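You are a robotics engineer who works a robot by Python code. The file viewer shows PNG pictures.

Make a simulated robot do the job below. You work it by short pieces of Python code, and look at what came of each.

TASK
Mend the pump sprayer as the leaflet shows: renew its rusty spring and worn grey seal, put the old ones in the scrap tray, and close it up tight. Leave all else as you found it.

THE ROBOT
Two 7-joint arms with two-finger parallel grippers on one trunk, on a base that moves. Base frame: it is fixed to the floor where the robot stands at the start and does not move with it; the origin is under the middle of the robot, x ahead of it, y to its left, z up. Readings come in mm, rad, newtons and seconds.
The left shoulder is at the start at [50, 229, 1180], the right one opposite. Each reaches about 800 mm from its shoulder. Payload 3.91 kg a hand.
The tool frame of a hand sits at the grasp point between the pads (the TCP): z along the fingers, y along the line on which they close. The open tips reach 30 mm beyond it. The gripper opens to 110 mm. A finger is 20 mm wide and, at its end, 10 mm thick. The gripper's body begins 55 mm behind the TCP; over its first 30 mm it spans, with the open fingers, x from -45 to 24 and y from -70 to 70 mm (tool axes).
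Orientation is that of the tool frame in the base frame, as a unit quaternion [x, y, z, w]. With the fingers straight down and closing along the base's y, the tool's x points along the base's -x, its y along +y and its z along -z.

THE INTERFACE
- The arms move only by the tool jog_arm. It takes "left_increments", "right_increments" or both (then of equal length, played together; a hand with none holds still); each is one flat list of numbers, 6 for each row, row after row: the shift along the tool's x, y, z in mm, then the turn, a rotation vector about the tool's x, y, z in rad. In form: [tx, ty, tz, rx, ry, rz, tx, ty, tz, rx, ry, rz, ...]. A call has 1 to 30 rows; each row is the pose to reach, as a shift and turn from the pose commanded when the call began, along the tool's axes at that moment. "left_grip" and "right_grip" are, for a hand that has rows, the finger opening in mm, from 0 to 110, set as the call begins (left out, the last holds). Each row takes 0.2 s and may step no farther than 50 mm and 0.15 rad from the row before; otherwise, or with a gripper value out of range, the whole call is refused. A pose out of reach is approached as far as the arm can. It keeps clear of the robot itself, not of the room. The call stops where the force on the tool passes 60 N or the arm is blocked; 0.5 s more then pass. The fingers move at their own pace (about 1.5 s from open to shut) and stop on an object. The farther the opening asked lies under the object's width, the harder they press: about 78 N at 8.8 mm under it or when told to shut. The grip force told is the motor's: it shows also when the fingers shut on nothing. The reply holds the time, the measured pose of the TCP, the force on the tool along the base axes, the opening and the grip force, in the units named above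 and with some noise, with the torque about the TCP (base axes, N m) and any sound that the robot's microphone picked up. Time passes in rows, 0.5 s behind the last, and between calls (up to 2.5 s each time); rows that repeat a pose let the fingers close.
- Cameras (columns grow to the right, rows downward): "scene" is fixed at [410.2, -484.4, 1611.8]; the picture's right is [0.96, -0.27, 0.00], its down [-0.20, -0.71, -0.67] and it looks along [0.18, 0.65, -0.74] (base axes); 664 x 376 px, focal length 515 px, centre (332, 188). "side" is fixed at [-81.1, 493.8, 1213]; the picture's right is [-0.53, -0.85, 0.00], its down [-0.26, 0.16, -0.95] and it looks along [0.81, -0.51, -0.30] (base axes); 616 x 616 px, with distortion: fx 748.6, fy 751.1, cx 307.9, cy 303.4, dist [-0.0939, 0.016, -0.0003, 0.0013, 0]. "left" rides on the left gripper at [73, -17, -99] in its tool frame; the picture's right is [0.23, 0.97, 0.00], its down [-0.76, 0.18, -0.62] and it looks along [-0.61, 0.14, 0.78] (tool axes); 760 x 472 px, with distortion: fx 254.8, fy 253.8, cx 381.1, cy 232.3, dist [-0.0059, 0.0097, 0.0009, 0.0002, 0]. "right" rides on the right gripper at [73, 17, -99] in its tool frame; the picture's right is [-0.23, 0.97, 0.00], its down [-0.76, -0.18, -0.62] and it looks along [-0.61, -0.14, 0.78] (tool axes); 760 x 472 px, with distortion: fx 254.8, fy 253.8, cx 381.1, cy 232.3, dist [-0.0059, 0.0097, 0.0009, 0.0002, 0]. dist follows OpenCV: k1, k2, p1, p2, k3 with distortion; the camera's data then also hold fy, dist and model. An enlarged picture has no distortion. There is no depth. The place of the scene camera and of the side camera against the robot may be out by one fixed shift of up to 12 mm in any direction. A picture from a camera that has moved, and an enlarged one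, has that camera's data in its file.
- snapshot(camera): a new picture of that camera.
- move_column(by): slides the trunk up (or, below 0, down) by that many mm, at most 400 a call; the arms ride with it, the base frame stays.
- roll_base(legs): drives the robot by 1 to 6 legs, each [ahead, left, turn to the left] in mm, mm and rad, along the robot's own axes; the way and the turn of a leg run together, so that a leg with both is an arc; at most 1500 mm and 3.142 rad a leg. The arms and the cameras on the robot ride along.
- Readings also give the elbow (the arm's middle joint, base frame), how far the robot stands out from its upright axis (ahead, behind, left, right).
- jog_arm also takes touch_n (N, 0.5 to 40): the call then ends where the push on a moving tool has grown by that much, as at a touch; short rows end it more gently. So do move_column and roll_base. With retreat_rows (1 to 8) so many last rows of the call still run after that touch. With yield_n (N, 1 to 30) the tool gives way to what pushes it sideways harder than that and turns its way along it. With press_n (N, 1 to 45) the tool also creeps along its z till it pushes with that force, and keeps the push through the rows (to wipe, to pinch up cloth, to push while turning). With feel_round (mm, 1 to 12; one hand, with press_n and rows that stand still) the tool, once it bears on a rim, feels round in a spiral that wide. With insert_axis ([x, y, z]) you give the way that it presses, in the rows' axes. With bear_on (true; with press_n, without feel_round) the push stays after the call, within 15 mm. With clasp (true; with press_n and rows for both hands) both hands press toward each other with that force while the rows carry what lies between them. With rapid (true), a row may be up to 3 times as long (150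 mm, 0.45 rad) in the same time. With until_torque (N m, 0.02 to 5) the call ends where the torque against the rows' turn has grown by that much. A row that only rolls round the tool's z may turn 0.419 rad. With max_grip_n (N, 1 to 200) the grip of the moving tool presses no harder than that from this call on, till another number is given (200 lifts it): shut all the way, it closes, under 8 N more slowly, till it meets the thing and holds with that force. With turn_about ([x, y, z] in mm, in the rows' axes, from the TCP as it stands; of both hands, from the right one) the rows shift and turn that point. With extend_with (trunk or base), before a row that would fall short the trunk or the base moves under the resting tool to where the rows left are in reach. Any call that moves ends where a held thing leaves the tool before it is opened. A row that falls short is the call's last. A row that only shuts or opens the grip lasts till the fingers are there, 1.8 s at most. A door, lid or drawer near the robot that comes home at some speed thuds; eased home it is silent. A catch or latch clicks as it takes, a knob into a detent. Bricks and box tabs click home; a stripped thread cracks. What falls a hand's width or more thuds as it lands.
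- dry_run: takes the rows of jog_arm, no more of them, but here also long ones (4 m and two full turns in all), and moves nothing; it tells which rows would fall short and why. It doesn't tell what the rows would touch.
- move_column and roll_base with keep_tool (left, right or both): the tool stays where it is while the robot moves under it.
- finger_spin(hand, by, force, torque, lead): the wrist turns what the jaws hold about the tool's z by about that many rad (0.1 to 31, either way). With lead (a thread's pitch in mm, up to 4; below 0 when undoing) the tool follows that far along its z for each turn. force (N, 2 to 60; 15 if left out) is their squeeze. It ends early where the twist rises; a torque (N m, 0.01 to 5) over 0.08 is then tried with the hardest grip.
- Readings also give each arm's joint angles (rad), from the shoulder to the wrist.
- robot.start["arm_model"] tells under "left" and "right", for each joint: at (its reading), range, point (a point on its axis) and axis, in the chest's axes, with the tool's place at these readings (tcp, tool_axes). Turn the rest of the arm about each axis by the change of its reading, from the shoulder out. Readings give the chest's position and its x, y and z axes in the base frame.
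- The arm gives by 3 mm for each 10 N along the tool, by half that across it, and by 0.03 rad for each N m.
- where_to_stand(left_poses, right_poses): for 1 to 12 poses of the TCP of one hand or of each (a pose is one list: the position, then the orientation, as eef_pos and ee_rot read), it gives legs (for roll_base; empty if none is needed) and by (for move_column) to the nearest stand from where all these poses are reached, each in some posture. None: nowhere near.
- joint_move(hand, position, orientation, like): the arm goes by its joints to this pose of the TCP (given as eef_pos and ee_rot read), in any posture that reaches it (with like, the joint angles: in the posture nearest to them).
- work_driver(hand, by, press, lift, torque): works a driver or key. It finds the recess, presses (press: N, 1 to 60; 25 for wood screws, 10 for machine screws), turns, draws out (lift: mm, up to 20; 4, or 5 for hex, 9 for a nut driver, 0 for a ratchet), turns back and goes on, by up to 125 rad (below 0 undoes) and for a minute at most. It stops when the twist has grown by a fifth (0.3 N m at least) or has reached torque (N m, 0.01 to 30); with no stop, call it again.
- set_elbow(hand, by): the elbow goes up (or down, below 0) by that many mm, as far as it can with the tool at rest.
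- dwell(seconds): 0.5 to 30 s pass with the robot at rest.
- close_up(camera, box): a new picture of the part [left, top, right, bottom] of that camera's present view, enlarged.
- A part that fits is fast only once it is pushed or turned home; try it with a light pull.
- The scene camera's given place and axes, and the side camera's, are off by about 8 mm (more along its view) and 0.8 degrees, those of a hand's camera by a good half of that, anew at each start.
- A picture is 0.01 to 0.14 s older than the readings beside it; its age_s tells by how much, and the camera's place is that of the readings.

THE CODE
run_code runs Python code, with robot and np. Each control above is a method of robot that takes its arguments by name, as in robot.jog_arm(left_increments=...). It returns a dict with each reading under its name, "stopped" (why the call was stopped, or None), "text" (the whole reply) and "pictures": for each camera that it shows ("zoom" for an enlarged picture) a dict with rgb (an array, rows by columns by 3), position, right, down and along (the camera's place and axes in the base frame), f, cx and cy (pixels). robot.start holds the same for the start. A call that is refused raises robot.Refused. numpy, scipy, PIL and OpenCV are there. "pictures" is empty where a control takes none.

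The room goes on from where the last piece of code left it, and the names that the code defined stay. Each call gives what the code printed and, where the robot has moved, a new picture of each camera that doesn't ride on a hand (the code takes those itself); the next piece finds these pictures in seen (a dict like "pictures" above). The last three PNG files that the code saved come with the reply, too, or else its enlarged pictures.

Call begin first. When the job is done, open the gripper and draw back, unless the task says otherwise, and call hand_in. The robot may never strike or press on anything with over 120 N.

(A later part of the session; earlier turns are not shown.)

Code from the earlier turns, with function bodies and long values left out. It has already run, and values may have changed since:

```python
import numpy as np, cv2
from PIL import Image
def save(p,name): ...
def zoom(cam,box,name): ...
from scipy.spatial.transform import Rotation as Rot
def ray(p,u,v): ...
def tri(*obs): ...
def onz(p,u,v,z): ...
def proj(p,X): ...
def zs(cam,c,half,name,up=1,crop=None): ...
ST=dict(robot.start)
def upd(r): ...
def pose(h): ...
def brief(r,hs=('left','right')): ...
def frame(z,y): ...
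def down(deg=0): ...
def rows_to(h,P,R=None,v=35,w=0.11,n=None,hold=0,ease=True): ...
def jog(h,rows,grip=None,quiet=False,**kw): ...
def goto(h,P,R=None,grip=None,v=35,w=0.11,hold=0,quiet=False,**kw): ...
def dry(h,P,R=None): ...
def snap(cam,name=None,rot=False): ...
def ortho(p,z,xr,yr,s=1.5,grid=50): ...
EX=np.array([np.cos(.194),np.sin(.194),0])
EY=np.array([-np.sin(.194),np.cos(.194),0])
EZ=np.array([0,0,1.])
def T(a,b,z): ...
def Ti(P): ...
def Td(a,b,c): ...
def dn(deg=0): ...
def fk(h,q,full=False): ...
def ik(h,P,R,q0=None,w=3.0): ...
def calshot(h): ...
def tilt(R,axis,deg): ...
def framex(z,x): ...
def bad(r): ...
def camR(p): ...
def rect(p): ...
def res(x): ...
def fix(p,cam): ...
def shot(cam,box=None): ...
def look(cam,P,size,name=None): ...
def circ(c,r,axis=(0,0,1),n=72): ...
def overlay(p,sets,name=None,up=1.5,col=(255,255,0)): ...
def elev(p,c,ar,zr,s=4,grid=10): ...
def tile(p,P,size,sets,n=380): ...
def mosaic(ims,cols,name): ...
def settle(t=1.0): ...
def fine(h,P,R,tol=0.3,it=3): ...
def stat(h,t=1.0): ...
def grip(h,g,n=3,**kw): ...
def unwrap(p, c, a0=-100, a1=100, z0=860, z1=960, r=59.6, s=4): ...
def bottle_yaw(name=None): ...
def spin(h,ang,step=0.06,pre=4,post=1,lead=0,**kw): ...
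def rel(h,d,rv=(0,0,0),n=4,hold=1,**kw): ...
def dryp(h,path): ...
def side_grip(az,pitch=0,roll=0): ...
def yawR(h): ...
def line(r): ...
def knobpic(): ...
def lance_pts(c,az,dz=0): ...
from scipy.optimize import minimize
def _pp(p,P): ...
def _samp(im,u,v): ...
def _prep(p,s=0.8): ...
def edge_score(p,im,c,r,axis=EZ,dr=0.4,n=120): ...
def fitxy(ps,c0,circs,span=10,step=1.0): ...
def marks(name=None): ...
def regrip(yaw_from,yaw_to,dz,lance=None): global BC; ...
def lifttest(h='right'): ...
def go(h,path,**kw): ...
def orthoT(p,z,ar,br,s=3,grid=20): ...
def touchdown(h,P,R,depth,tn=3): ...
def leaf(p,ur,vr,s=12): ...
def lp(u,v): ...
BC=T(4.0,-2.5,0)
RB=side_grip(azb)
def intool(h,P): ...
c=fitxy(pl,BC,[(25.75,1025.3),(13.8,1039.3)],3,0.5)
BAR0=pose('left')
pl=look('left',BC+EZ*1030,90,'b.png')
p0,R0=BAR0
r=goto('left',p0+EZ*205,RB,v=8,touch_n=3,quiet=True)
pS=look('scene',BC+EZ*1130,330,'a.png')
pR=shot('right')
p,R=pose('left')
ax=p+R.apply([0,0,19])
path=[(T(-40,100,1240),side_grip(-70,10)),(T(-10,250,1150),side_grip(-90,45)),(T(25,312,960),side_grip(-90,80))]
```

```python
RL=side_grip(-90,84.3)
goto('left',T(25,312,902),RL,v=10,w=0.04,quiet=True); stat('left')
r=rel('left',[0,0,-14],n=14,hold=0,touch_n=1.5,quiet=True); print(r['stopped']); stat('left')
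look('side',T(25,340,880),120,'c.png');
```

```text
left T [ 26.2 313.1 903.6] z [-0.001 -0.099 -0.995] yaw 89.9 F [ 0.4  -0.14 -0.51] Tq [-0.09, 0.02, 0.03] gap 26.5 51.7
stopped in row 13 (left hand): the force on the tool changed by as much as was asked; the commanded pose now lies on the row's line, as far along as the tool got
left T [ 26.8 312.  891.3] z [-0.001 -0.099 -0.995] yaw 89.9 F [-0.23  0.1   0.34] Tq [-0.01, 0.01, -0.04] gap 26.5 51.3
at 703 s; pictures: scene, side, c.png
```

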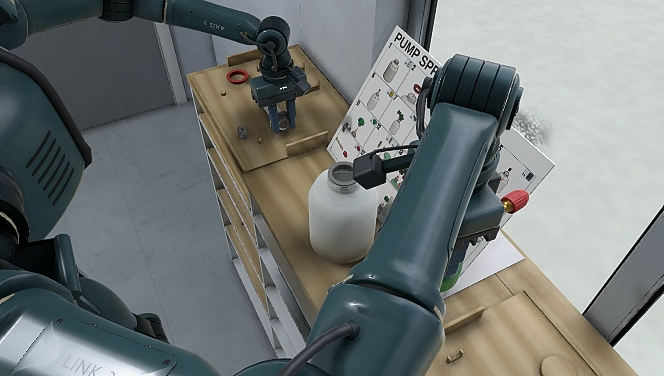

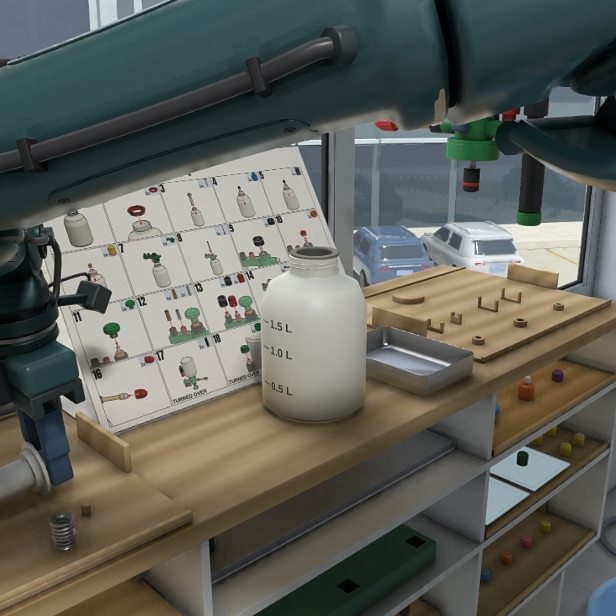

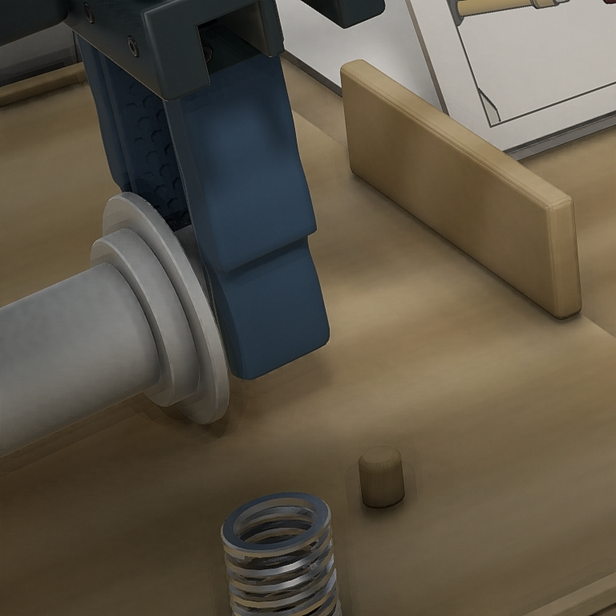

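```python
grip('left',32,n=4,quiet=True); stat('left',1.5)
grip('left',42,n=4,quiet=True); settle()
rel('left',Td(0,-3,0),n=2,quiet=True)
go('left',[(T(26,303,960),RL)],v=12)
go('left',[(T(60,400,990),dn(0))]); stat('left')
VB=shot('left',[200,0,560,224])
Image.fromarray(orthoT(VB,866,(-30,90),(230,520),4,10)).save('a.png'); save(VB,'b.png')
```

```text
left T [ 24.6 313.3 891.5] z [-0.001 -0.099 -0.995] yaw 89.9 F [-0.21 -0.08  0.05] Tq [0.01, -0.01, -0.02] gap 32.4 0.0
left T [ 58.4 400.5 991.2] z [ 0.001  0.006 -1.   ] yaw 0.4 F [ 0.14  0.47 -0.27] Tq [0.03, -0.02, -0.01] gap 42.9 0.1
at 715 s; pictures: scene, side, a.png, b.png
```

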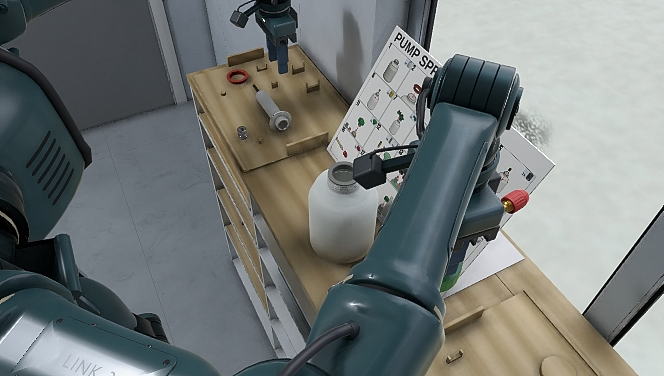

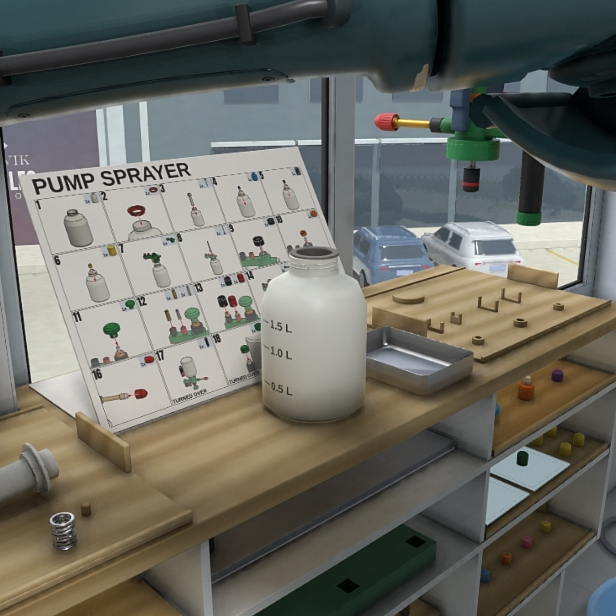

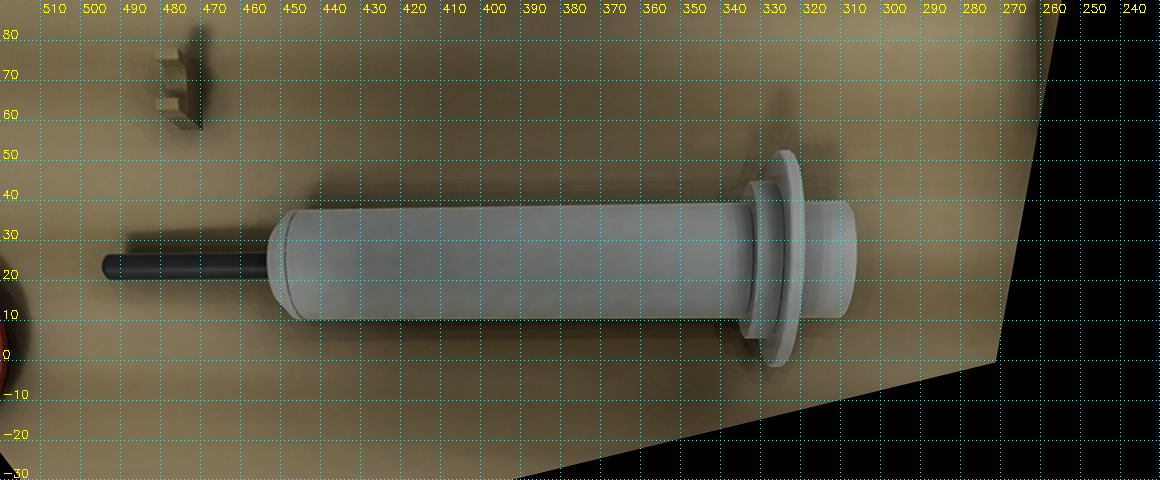

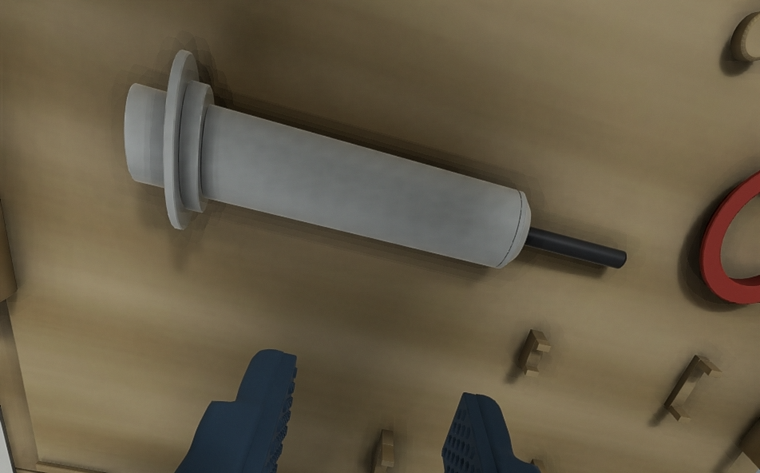

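```python
def rev_curves(p,o,ax,rims,cyls,n=60):
    """sample pairs (inside,outside offsets) for a body of revolution: o origin, ax axis"""
    ax=ax/np.linalg.norm(ax); P=[];N=[]
    C=circ([0,0,0],1,ax,n)
    for m,r_,sel in rims:
        c=o+ax*m; Q=c+C*r_; keep=np.ones(n,bool)
        if sel=='near': keep=(C@(p['position']-c))>r_
        Tn=np.cross(ax,C); V=Q-p['position']; nn=np.cross(Tn,V); nn/=np.linalg.norm(nn,axis=1)[:,None]
        P.append(Q[keep]); N.append(nn[keep])
    for m0,m1,r_ in cyls:
        v=p['position']-o; v=v-ax*(v@ax); d=np.linalg.norm(v); v/=d; w=np.cross(ax,v); cs=r_/d; sn=np.sqrt(1-cs*cs)
        ms=np.linspace(m0,m1,max(4,int(abs(m1-m0)/2)))
        for s in(1,-1):
            nn=v*cs+w*sn*s; P.append(o+np.outer(ms,ax)+nn*r_); N.append(np.tile(nn,(len(ms),1)))
    return np.vstack(P),np.vstack(N)
def fitrev(ps,fn,x0,steps,rims,cyls,tries=25,spread=1.0,seed=0):
    if isinstance(ps,dict): ps=[ps]
    ims=[_prep(p) for p in ps]; steps=np.array(steps,float); x0=np.array(x0,float)
    def sc(y,dr):
        o,ax=fn(x0+y*steps); s=0
        for p,im in zip(ps,ims):
            P,N=rev_curves(p,o,ax,rims,cyls); a=_samp(im,*_pp(p,P-N*dr)); b=_samp(im,*_pp(p,P+N*dr)); s+=np.sqrt(np.linalg.norm(a-b,axis=1)+.02).mean()
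        return -s
    rg=np.random.default_rng(seed); k=len(x0)
    cand=[np.zeros(k)]+[rg.uniform(-spread,spread,k) for i in range(tries*k*4)]
    cand=sorted(cand,key=lambda y:sc(y,1.0))[:4]; best=None
    for y in cand:
        for dr,s in((0.8,.3),(0.3,.12)):
            o=minimize(sc,y,args=(dr,),method='Nelder-Mead',options=dict(initial_simplex=y+np.vstack([np.zeros(k),np.eye(k)*s]),xatol=.01,fatol=1e-4,maxfev=200)); y=o.x
        if best is None or o.fun<best[0]: best=(o.fun,y)
    x=x0+best[1]*steps; return x,fn(x),-best[0]
def showrev(p,o,ax,rims,cyls,name,up=1.5): return overlay(p,[rev_curves(p,o,ax,rims,cyls)[0]],name,up)
BR_RIMS=[(0,13.7,'near'),(-14.2,25.7,'near'),(-17,25.7,'near'),(-23,18.7,'near')]; BR_CYL=[(-12,-1,13.7),(-137,-26,13.7),(-185,-146,3.2)]
ZB=846.3
def lying(x):
    a,b,az=x; s=np.radians(5.7); ax=Td(np.cos(np.radians(az))*np.cos(s),np.sin(np.radians(az))*np.cos(s),np.sin(s))
    return T(a,b,ZB+25.6+17*np.sin(s)),ax
x,(MO,MA),s=fitrev(VB,lying,[25,308,-90],[4,4,2],BR_RIMS,BR_CYL); print(x,s)
showrev(VB,MO,MA,BR_RIMS,BR_CYL,'a.png')
q=None
for pit,z in((70,890),(76,900),(100,915),(121,925),(130,930)):
    q,e=ik('left',T(45,305,z),side_grip(-90,pit),q); print(pit,q,e)
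```

```text
[ 23.81  312.19  -90.363] 1.7074161767959595
70 [ 1.122  0.734 -1.41   1.104 -1.454  1.185 -1.309] 0.1
76 [ 1.172  0.732 -1.456  1.164 -1.549  1.216 -1.199] 0.0
100 [ 1.297  0.625 -1.623  1.244 -1.858  1.407 -0.894] 0.0
121 [ 1.352  0.469 -1.77   1.196 -2.032  1.613 -0.749] 0.0
130 [ 1.36   0.393 -1.833  1.149 -2.088  1.701 -0.715] 0.0
at 715 s; pictures: a.png
```

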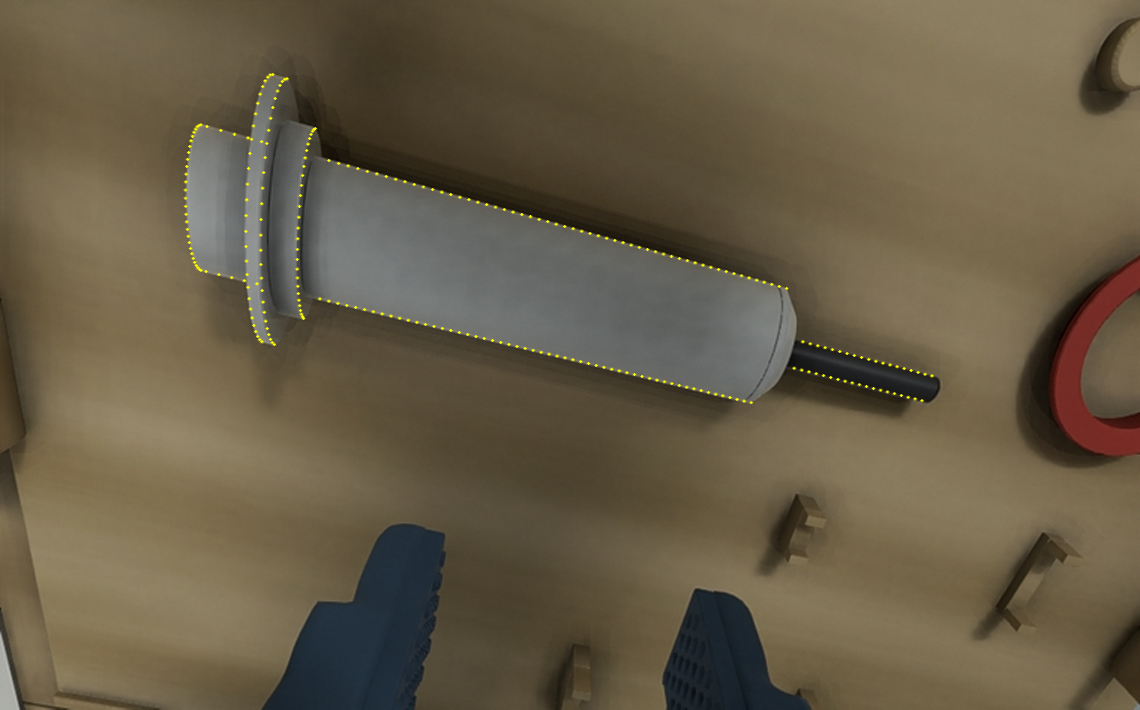

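```python
def tube_grip(MO,MA,pit=72,m=-46):
    az=np.degrees(np.arctan2(MA@EY,MA@EX)); R=side_grip(az,pit); zt=R.apply([0,0,1]); P=MO+MA*m-zt*20
    go('left',[(P-zt*65,R)],grip=46); settle()
    r=goto('left',P,R,v=6,touch_n=3,quiet=True); assert not r['stopped'], r['text']
    fine('left',P,R,tol=0.8,it=1)
    grip('left',10,n=6,max_grip_n=60,quiet=True); stat('left')
tube_grip(MO,MA)
pl=shot('left',[260,20,500,170])
x,(MO,MA),s=fitrev(pl,lying,x,[2,4,1],BR_RIMS,[(-12,-1,13.7),(-36,-26,13.7)]); print(x,s)
showrev(pl,MO,MA,BR_RIMS,BR_CYL[:1],'a.png')
p,R=pose('left'); M_T=R.inv().apply(MO-p); A_T=R.inv().apply(MA); print('mouth in tool',M_T,A_T)
rel('left',[0,0,25],n=5,quiet=True); stat('left')
pl=shot('left',[260,20,500,170]); p,R=pose('left'); showrev(pl,p+R.apply(M_T),R.apply(A_T),BR_RIMS,BR_CYL[:1],'b.png');
```

```text
fine left err [1.83 2.15 2.14] ang 0.0038 its 1
left T [ 22.  362.3 885.8] z [-0.008 -0.305 -0.952] yaw 89.7 F [-0.37 -0.01  0.09] Tq [-0.02, 0.04, -0.04] gap 26.7 53.2
[ 21.998 309.369 -89.866] 1.472525715827942
mouth in tool [46.64  -0.362 27.776] [ 0.978 -0.006  0.209]
left T [ 22.4 363.7 912. ] z [-0.009 -0.306 -0.952] yaw 89.9 F [ 0.11 -0.02 -0.72] Tq [0.02, 0.01, 0.0] gap 26.7 53.7
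at 731 s; pictures: scene, side, a.png, b.png
```

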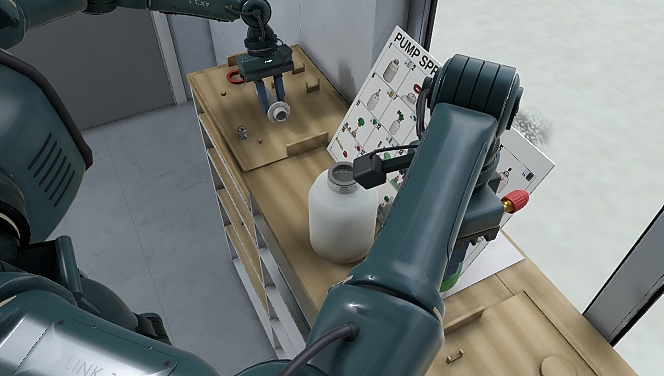

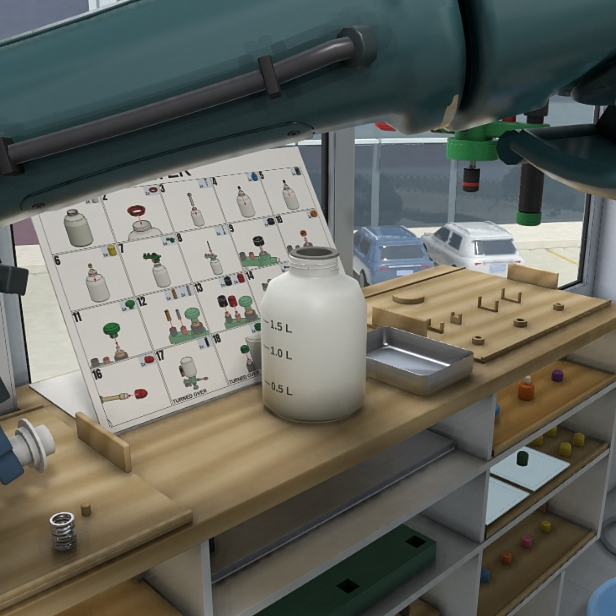

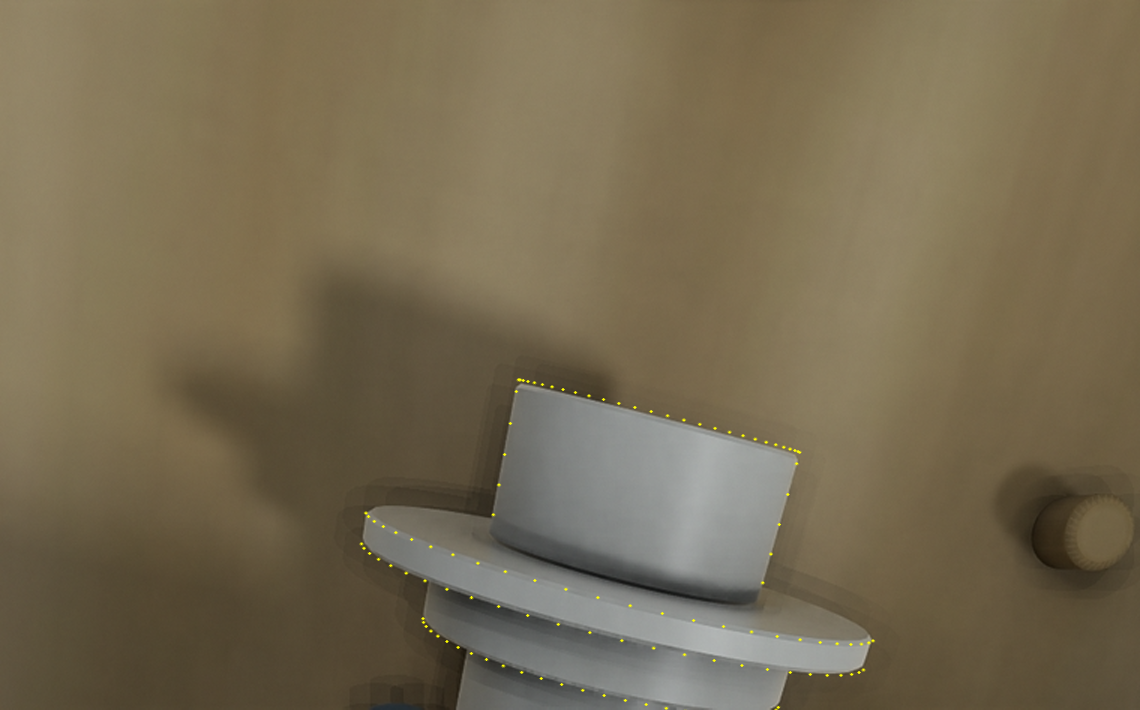

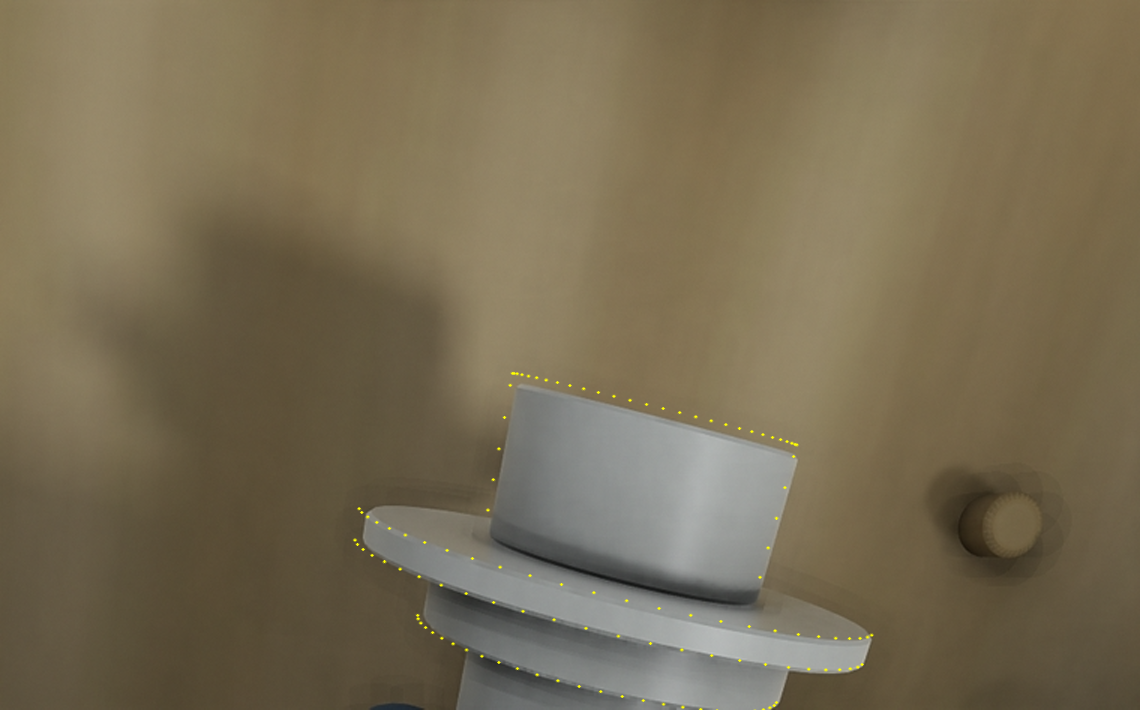

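```python
MS=[]
def msample(h):
    raw=robot.snapshot(camera=h); pr=raw['pictures'][h]; p,R=pose(h)
    return R.inv().apply(pr['position']-p), R.inv()*Rot.from_matrix(camR(pr)), raw
p0,R0=pose('left')
for i in range(10):
    d=[0,0,3*(-1)**i]
    rel('left',d,n=1,hold=1,quiet=True); settle(); a,b,raw=msample('left'); MS.append((a,b))
    print(np.round(Ti(pose('left')[0]),1),ST['left_ee_rot'],a,np.degrees((MS[0][1].inv()*b).as_rotvec()),ST['left_joint angles'][:4],ST['chest position'])
print(raw.keys())
```

```text
[ 23.6 363.8 915.3] [0.763, -0.628, 0.117, 0.102] [ 73.648 -17.236 -99.155] [0. 0. 0.] [1.154, 0.892, -1.41, 1.208] [89.4, 6.9, 1253.5]
[ 22.3 362.9 911.5] [0.763, -0.628, 0.117, 0.102] [  73.665  -18.107 -100.313] [-0.041  0.033 -0.032] [1.148, 0.888, -1.412, 1.201] [89.4, 6.9, 1253.5]
[ 23.1 362.3 913.4] [0.763, -0.628, 0.117, 0.102] [  72.933  -17.404 -101.803] [-0.102 -0.021 -0.039] [1.154, 0.89, -1.41, 1.206] [89.4, 6.9, 1253.5]
[ 23.7 361.9 911.8] [0.763, -0.628, 0.117, 0.102] [ 72.724 -16.094 -99.337] [-0.083  0.045 -0.035] [1.15, 0.887, -1.41, 1.201] [89.4, 6.9, 1253.5]
[ 23.1 362.3 913.8] [0.763, -0.628, 0.117, 0.102] [ 72.351 -17.157 -98.836] [-0.007  0.141 -0.042] [1.152, 0.888, -1.41, 1.203] [89.4, 6.9, 1253.5]
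[ 24.1 362.2 911.2] [0.763, -0.628, 0.117, 0.102] [  72.271  -16.337 -100.43 ] [-0.087  0.002 -0.056] [1.148, 0.887, -1.41, 1.199] [89.4, 6.9, 1253.5]
[ 24.9 362.9 914.8] [0.763, -0.628, 0.117, 0.102] [  75.049  -15.222 -100.786] [-0.026  0.002  0.061] [1.154, 0.89, -1.408, 1.206] [89.4, 6.9, 1253.5]
[ 22.8 362.9 912.8] [0.763, -0.628, 0.117, 0.102] [ 73.786 -18.58  -98.072] [-0.05  -0.015 -0.037] [1.15, 0.887, -1.408, 1.201] [89.4, 6.9, 1253.5]
[ 23.5 362.2 915. ] [0.763, -0.628, 0.117, 0.102] [  73.601  -16.382 -100.213] [ 0.022 -0.077 -0.141] [1.152, 0.894, -1.408, 1.213] [89.4, 6.9, 1253.5]
[ 22.2 361.2 912.7] [0.762, -0.628, 0.118, 0.102] [ 72.917 -17.949 -99.611] [-0.179  0.089 -0.03 ] [1.148, 0.89, -1.408, 1.206] [89.4, 6.9, 1253.5]
dict_keys(['stopped', 'text', 'taken', 'pictures'])
at 748 s; pictures: scene, side
```

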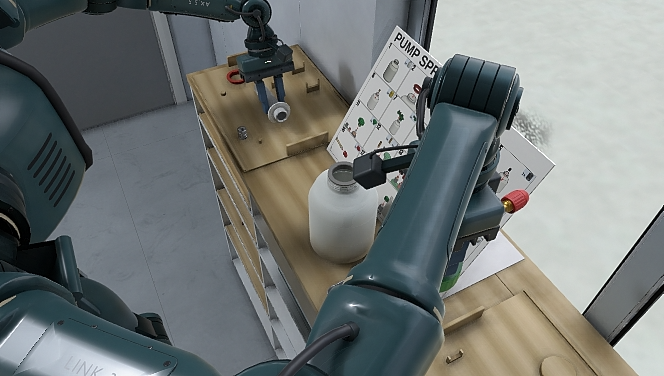

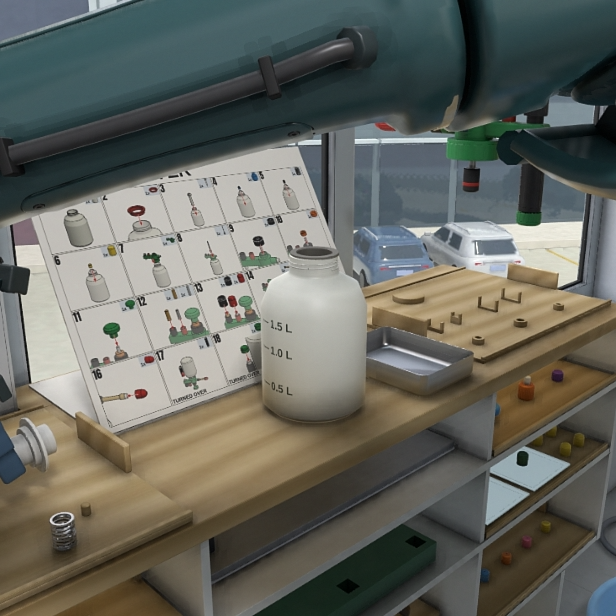

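```python
Rm=Rot.concatenate([b for a,b in MS]).mean().as_matrix(); print(Rm.T)
al=Rm[:,2].copy(); rt=np.cross(al,[0,0,1.]); rt/=np.linalg.norm(rt); print(al,rt)
def mk(al,rt): return np.stack([rt,np.cross(al,rt),al],1)
NOM={'left':(np.array([73.2,-17.0,-99.5]),mk(al,rt)),'right':(np.array([73.2,17.0,-99.5]),mk(al*[1,-1,1],rt*[-1,1,1]))}
def shot(cam,box=None):
    p=robot.snapshot(camera=cam)['pictures'][cam] if box is None else robot.close_up(camera=cam,box=[float(b) for b in box])['pictures']['zoom']
    if cam in NOM:
        P,R=pose(cam); M=R.as_matrix()@NOM[cam][1]; o=P+R.apply(NOM[cam][0])
        if np.linalg.norm(o-p['position'])>5: print('WARN stale pose',o-p['position'])
        p=dict(p); p.update(position=o,right=M[:,0],down=M[:,1],along=M[:,2])
    return fix(p,cam)
def inhand_fn(h,M0,A0):
    p,R=pose(h); e1=np.cross(A0,[0,1,0]); e1/=np.linalg.norm(e1)
    return lambda x:(p+R.apply(M0+np.array([x[0],x[1],x[2]])),R.apply(A0+e1*x[3]))
pl=shot('left',[290,60,470,172])
x,(MO,MA),s=fitrev(pl,inhand_fn('left',M_T,A_T),[0,0,0,0],[1.5,1,1.5,.02],BR_RIMS,[(-12,-1,13.7),(-36,-26,13.7)]); print(x,s)
showrev(pl,MO,MA,BR_RIMS,BR_CYL[:1],'a.png')
p,R=pose('left'); M_T=R.inv().apply(MO-p); A_T=R.inv().apply(MA); A_T/=np.linalg.norm(A_T); print('mouth in tool',M_T,A_T)
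def hold_pose(face,tiltdeg,prot,az=-90):
    """hand pose with the point 'prot' ahead of the mouth at face, barrel tilted mouth-down by tiltdeg"""
    off=np.degrees(np.arctan2(A_T[2],A_T[0])); R=side_grip(az,90-off+tiltdeg)
    return face-R.apply(M_T+A_T*prot),R
P,R=hold_pose(T(48,275,890),0,9); go('left',[(P,R)],v=10,w=0.05); stat('left')
pl=shot('left',[250,0,510,161]); save(pl,'b.png')
Image.fromarray(orthoT(pl,875,(-10,110),(230,320),6,10)).save('c.png')
```

```text
[[ 0.227  0.974  0.001]
 [-0.762  0.178 -0.623]
 [-0.607  0.141  0.782]]
[-0.607  0.141  0.782] [ 0.227  0.974 -0.   ]
[-2.282  1.381  2.798  0.009] 1.6576511859893799
mouth in tool [44.358  1.019 30.573] [ 0.976 -0.006  0.218]
left T [ 50.8 335.2 909.7] z [ 0.005 -0.217 -0.976] yaw 89.9 F [-0.47  0.35 -0.5 ] Tq [-0.04, 0.02, 0.04] gap 26.7 53.9
at 750 s; pictures: scene, side, a.png, b.png, c.png
```

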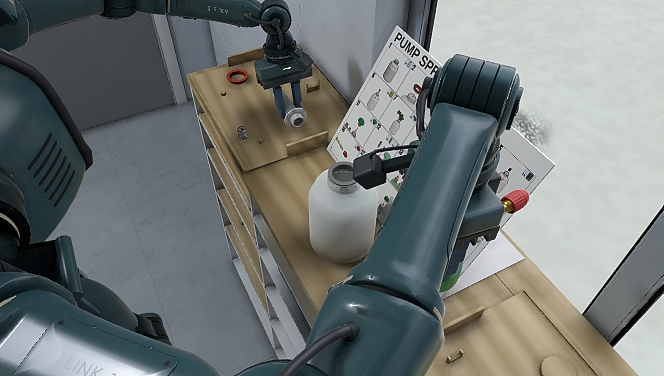

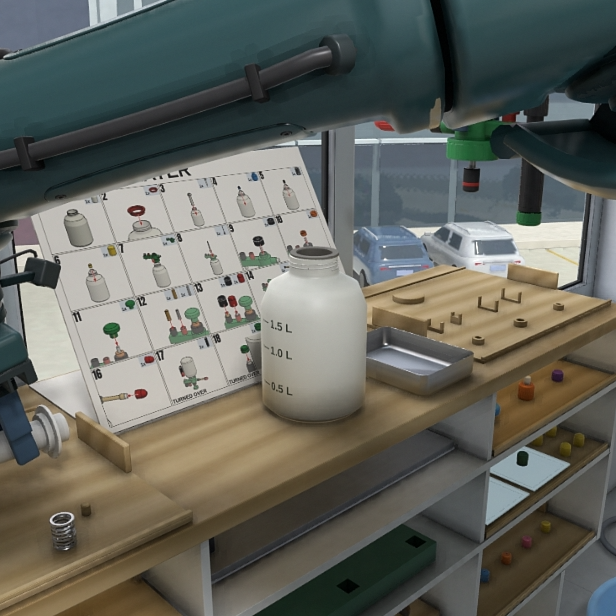

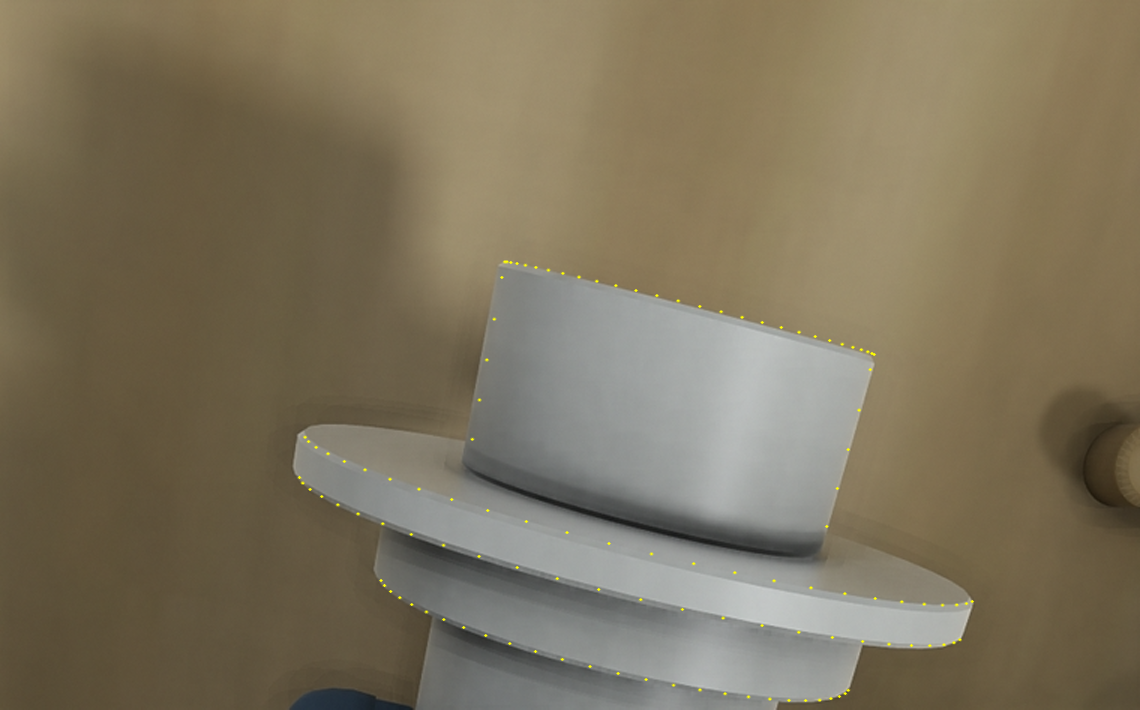

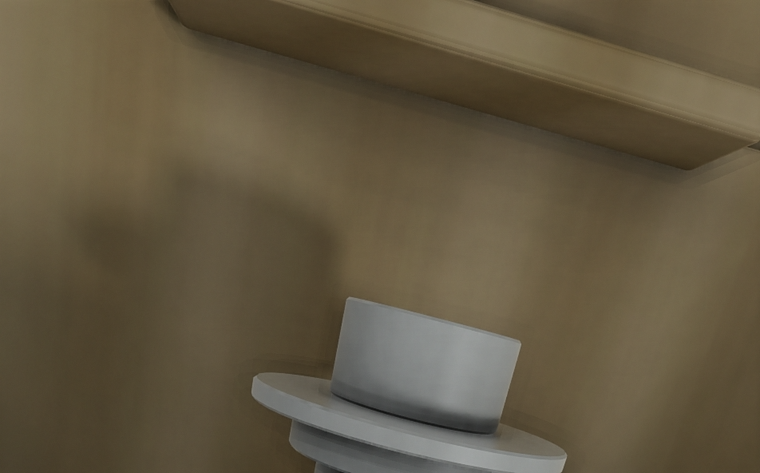

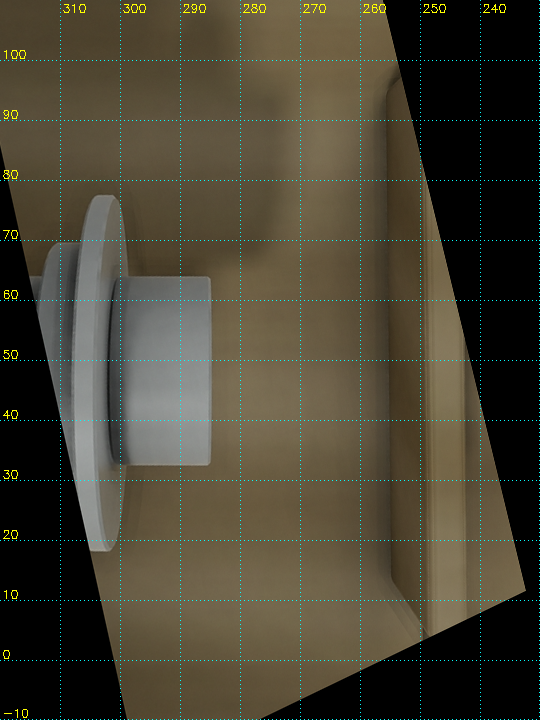

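```python
FACE=T(48,249,875.5); PROT=9.0
P,R=hold_pose(FACE,0,PROT); r=goto('left',P,R,v=4,touch_n=2,quiet=True); print(r['stopped']); stat('left')
def tip(deg,prot=None,step=1.5):
    n=int(np.ceil(abs(deg)/step)); rows=np.zeros((n+1,6)); rows[:,4]=-np.radians(np.r_[np.arange(1,n+1)/n*deg,deg])
    return jog('left',rows,turn_about=[float(v) for v in M_T+A_T*(PROT if prot is None else prot)],quiet=True)
def barrel_now():
    p,R=pose('left'); a=R.apply(A_T); return p+R.apply(M_T),a,-np.degrees(np.arcsin(a[2]))
def mouthpic(): return shot('left',[290,40,470,152])
ims=[mouthpic()['rgb']]
for i in range(3):
    r=tip(8); settle(); o,a,t=barrel_now(); print('tilt',round(t,1),Ti(o+a*PROT),ST['left_mean force'],r['stopped']); ims.append(mouthpic()['rgb'])
    if r['stopped'] or t<0: break
mosaic(ims,2,'a.png'); look('side',FACE,100,'b.png');
```

```text
None
left T [ 48.7 308.  895.3] z [ 0.001 -0.218 -0.976] yaw 89.9 F [ 0.17  0.15 -0.63] Tq [-0.02, -0.01, -0.01] gap 26.7 53.2
tilt 8.1 [ 48.155 248.404 874.697] [0.06, 0.04, -0.56] None
tilt 16.0 [ 46.314 248.094 875.952] [-0.02, -0.05, -0.74] None
tilt 24.1 [ 45.602 248.763 876.105] [-0.23, 0.09, -0.49] None
at 761 s; pictures: scene, side, a.png, b.png
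```

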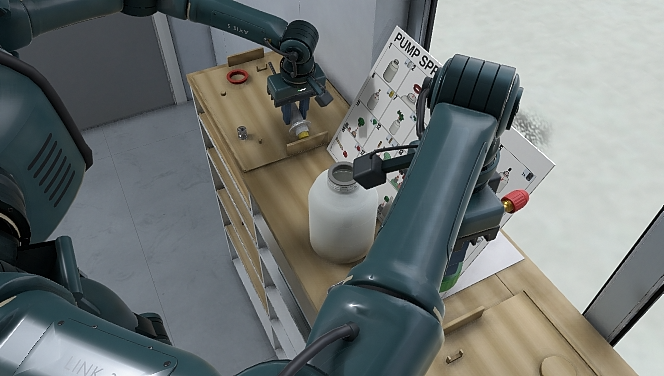

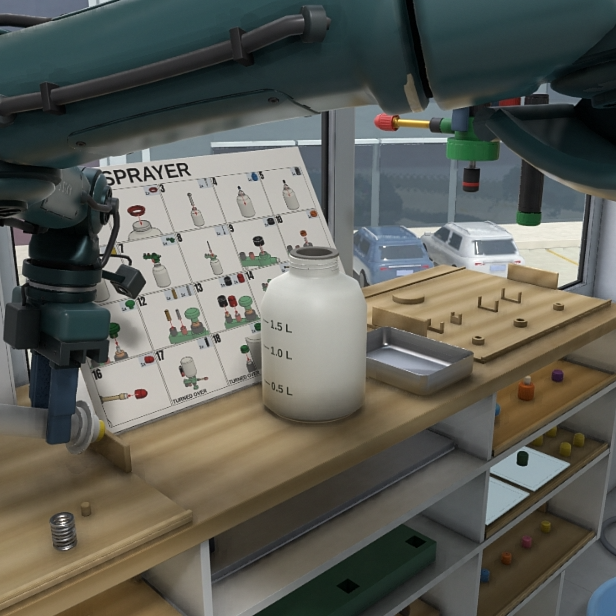

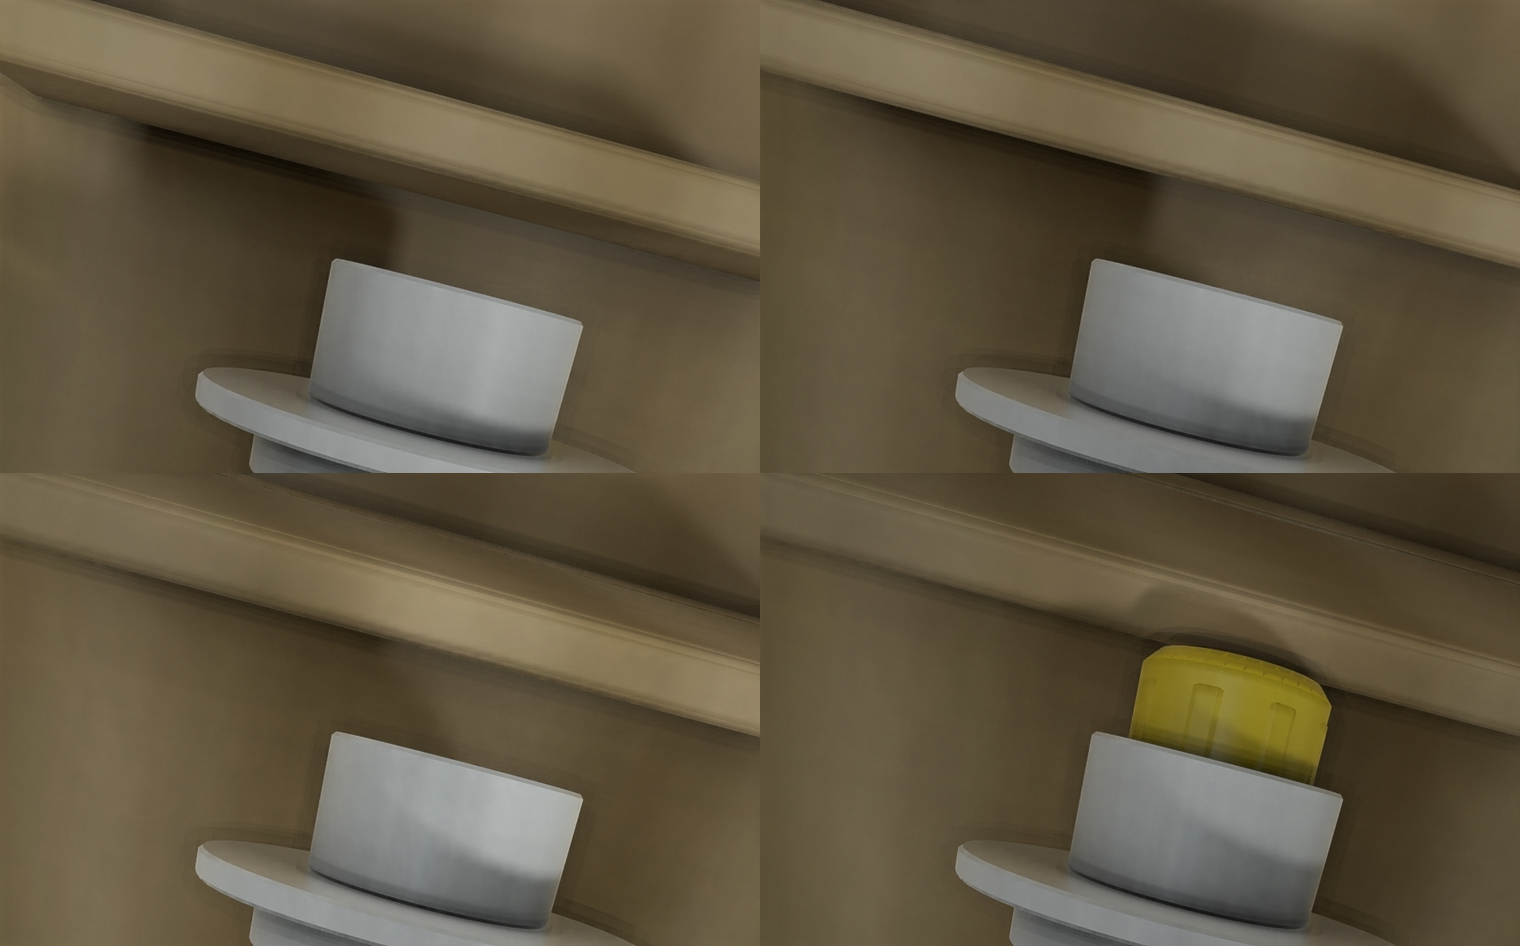

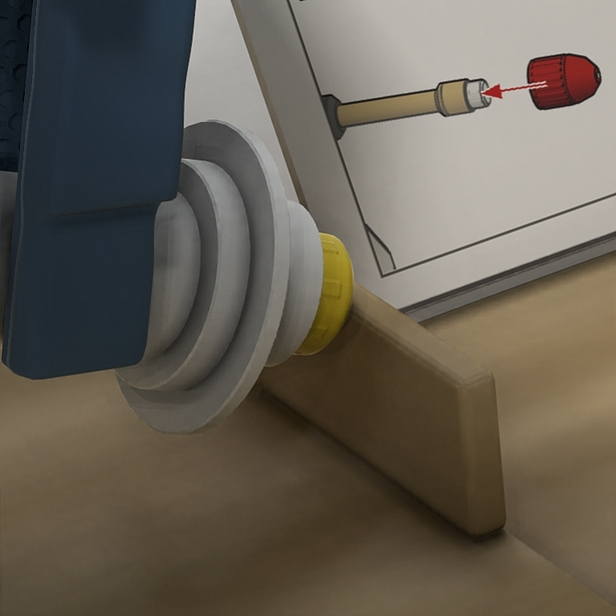

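```python
def lay_back(tiltnow,b=325,a=26):
    r=tip(-tiltnow); settle(); im=[mouthpic()['rgb']]; o,ax,t=barrel_now(); print('tilt',round(t,1),ST['left_mean force'])
    rel('left',Td(0,8,2),n=5,quiet=True); tip(-5.7); 
    P,R=hold_pose(T(a,b,ZB+27.3+7),-5.7,0); goto('left',P,R,v=5,quiet=True); settle(); im.append(mouthpic()['rgb'])
    r=rel('left',[0,0,-12],n=14,hold=0,touch_n=1.2,quiet=True); print('touch',bool(r['stopped'])); stat('left'); print('mouth',Ti(barrel_now()[0]))
    return im
ims=lay_back(24.1); ims.append(mouthpic()['rgb']); mosaic(ims,2,'a.png')
```

```text
tilt 0.1 [0.14, -0.08, -0.8]
touch True
left T [ 27.1 376.7 888.1] z [ 0.003 -0.313 -0.95 ] yaw 90.3 F [-0.37  0.11 -0.22] Tq [0.03, 0.03, -0.01] gap 26.7 53.0
mouth [ 26.424 325.03  872.952]
at 777 s; pictures: scene, side, a.png
```

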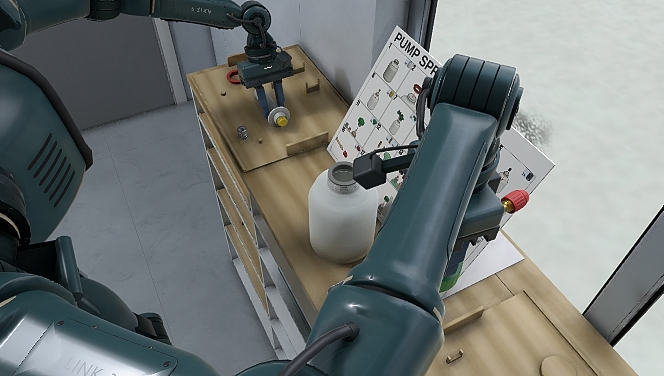

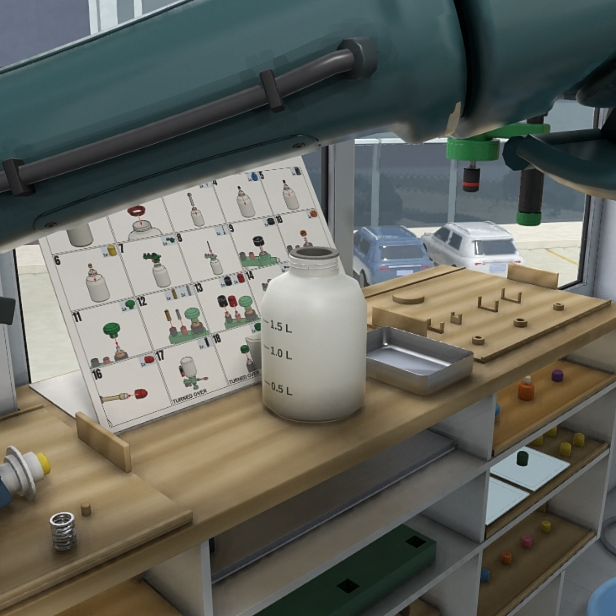

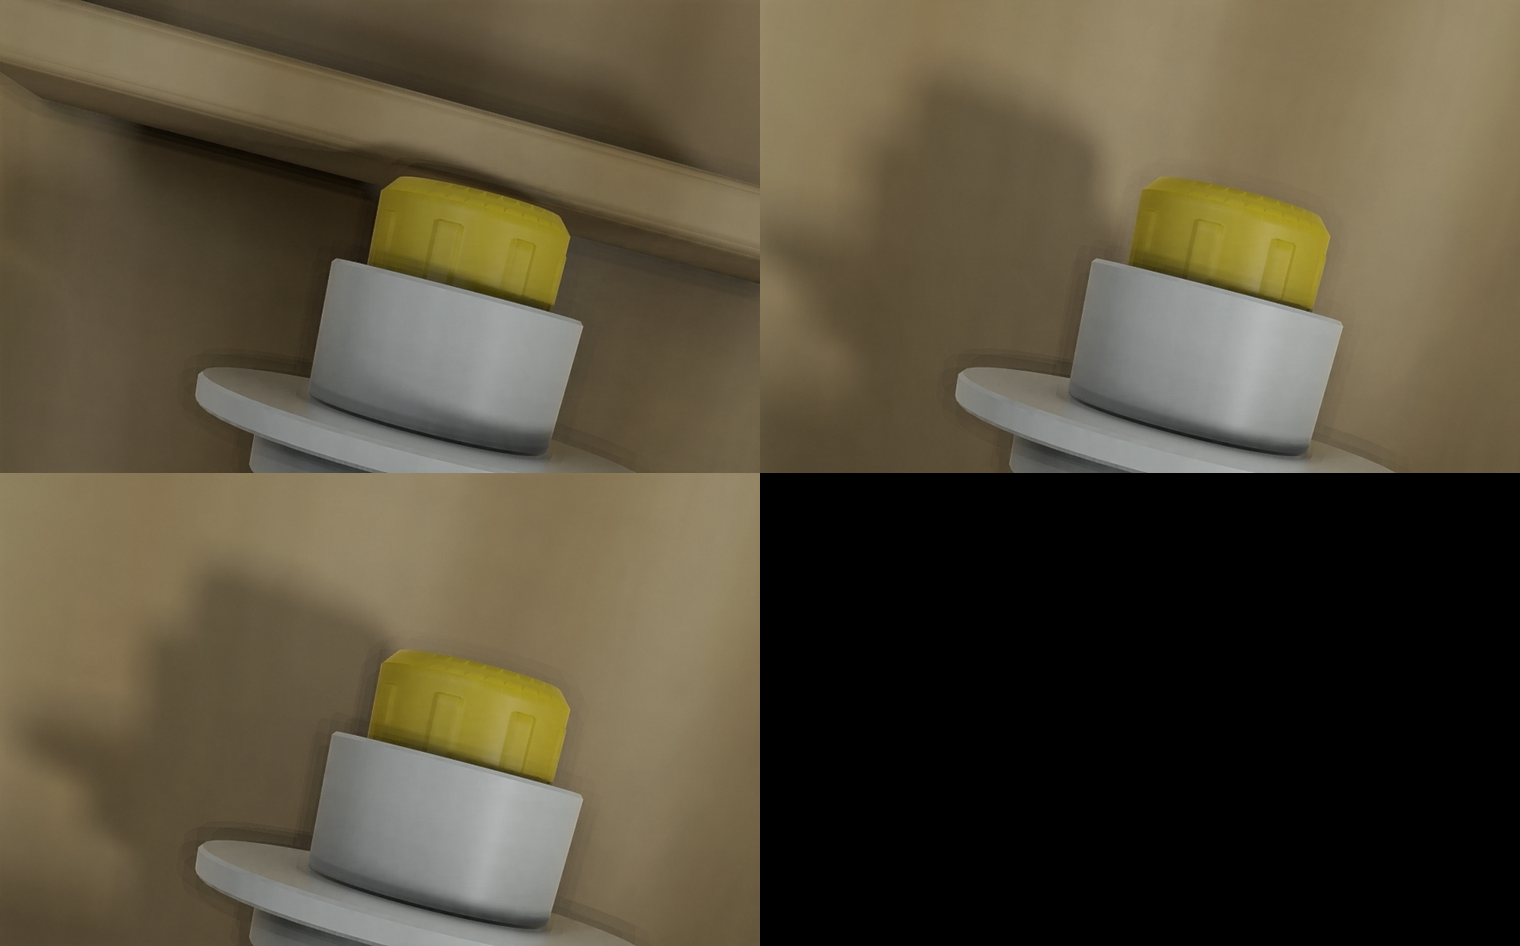

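```python
def release_tube():
    grip('left',32,n=4,quiet=True); settle(); o,ax,t=barrel_now()
    grip('left',42,n=3,quiet=True); p,R=pose('left')
    go('left',[(p-R.apply([0,0,70]),R)],v=12); return o,ax
MO,MA=release_tube()
def end_grip(MO,MA,lean,m=1.5):
    az=np.degrees(np.arctan2(MA@EY,MA@EX)); R=side_grip(az,84.3+lean)
    return MO+MA*m-R.apply([-10*np.sign(lean),0,30]),R
P,R=end_grip(MO,MA,42); zt=R.apply([0,0,1])
dryp('left',[(P-zt*40+EZ*30,R),(P,R)])
go('left',[(P-zt*40+EZ*30,R),(P-zt*25,R)],grip=32,v=15,w=0.08); stat('left'); print(ST['left_joint angles'])
pl=look('left',MO,80)
x=[Ti(MO)[0],Ti(MO)[1],-90]
x,(MO,MA),s=fitrev(pl,lying,x,[2,3,1.5],[(0,13.5,'all'),(-14.2,25.7,'all')],[(-12,-1,13.7)]); print(x,s)
showrev(pl,MO,MA,[(0,13.5,'all'),(-14.2,25.7,'all'),(9,10.4,'all')],[(-12,-1,13.7)],'a.png');
```

```text
dry left every row is in reach
left T [ 27.5 284.7 913.2] z [-0.002  0.59  -0.807] yaw 90.6 F [-0.22 -0.3   0.07] Tq [0.0, 0.01, 0.01] gap 31.9 0.0
[1.312, 0.412, -1.777, 1.223, -2.096, 1.7, -0.649]
[ 26.052 325.02  -90.386] 1.41966712474823
at 787 s; pictures: scene, side, a.png
```

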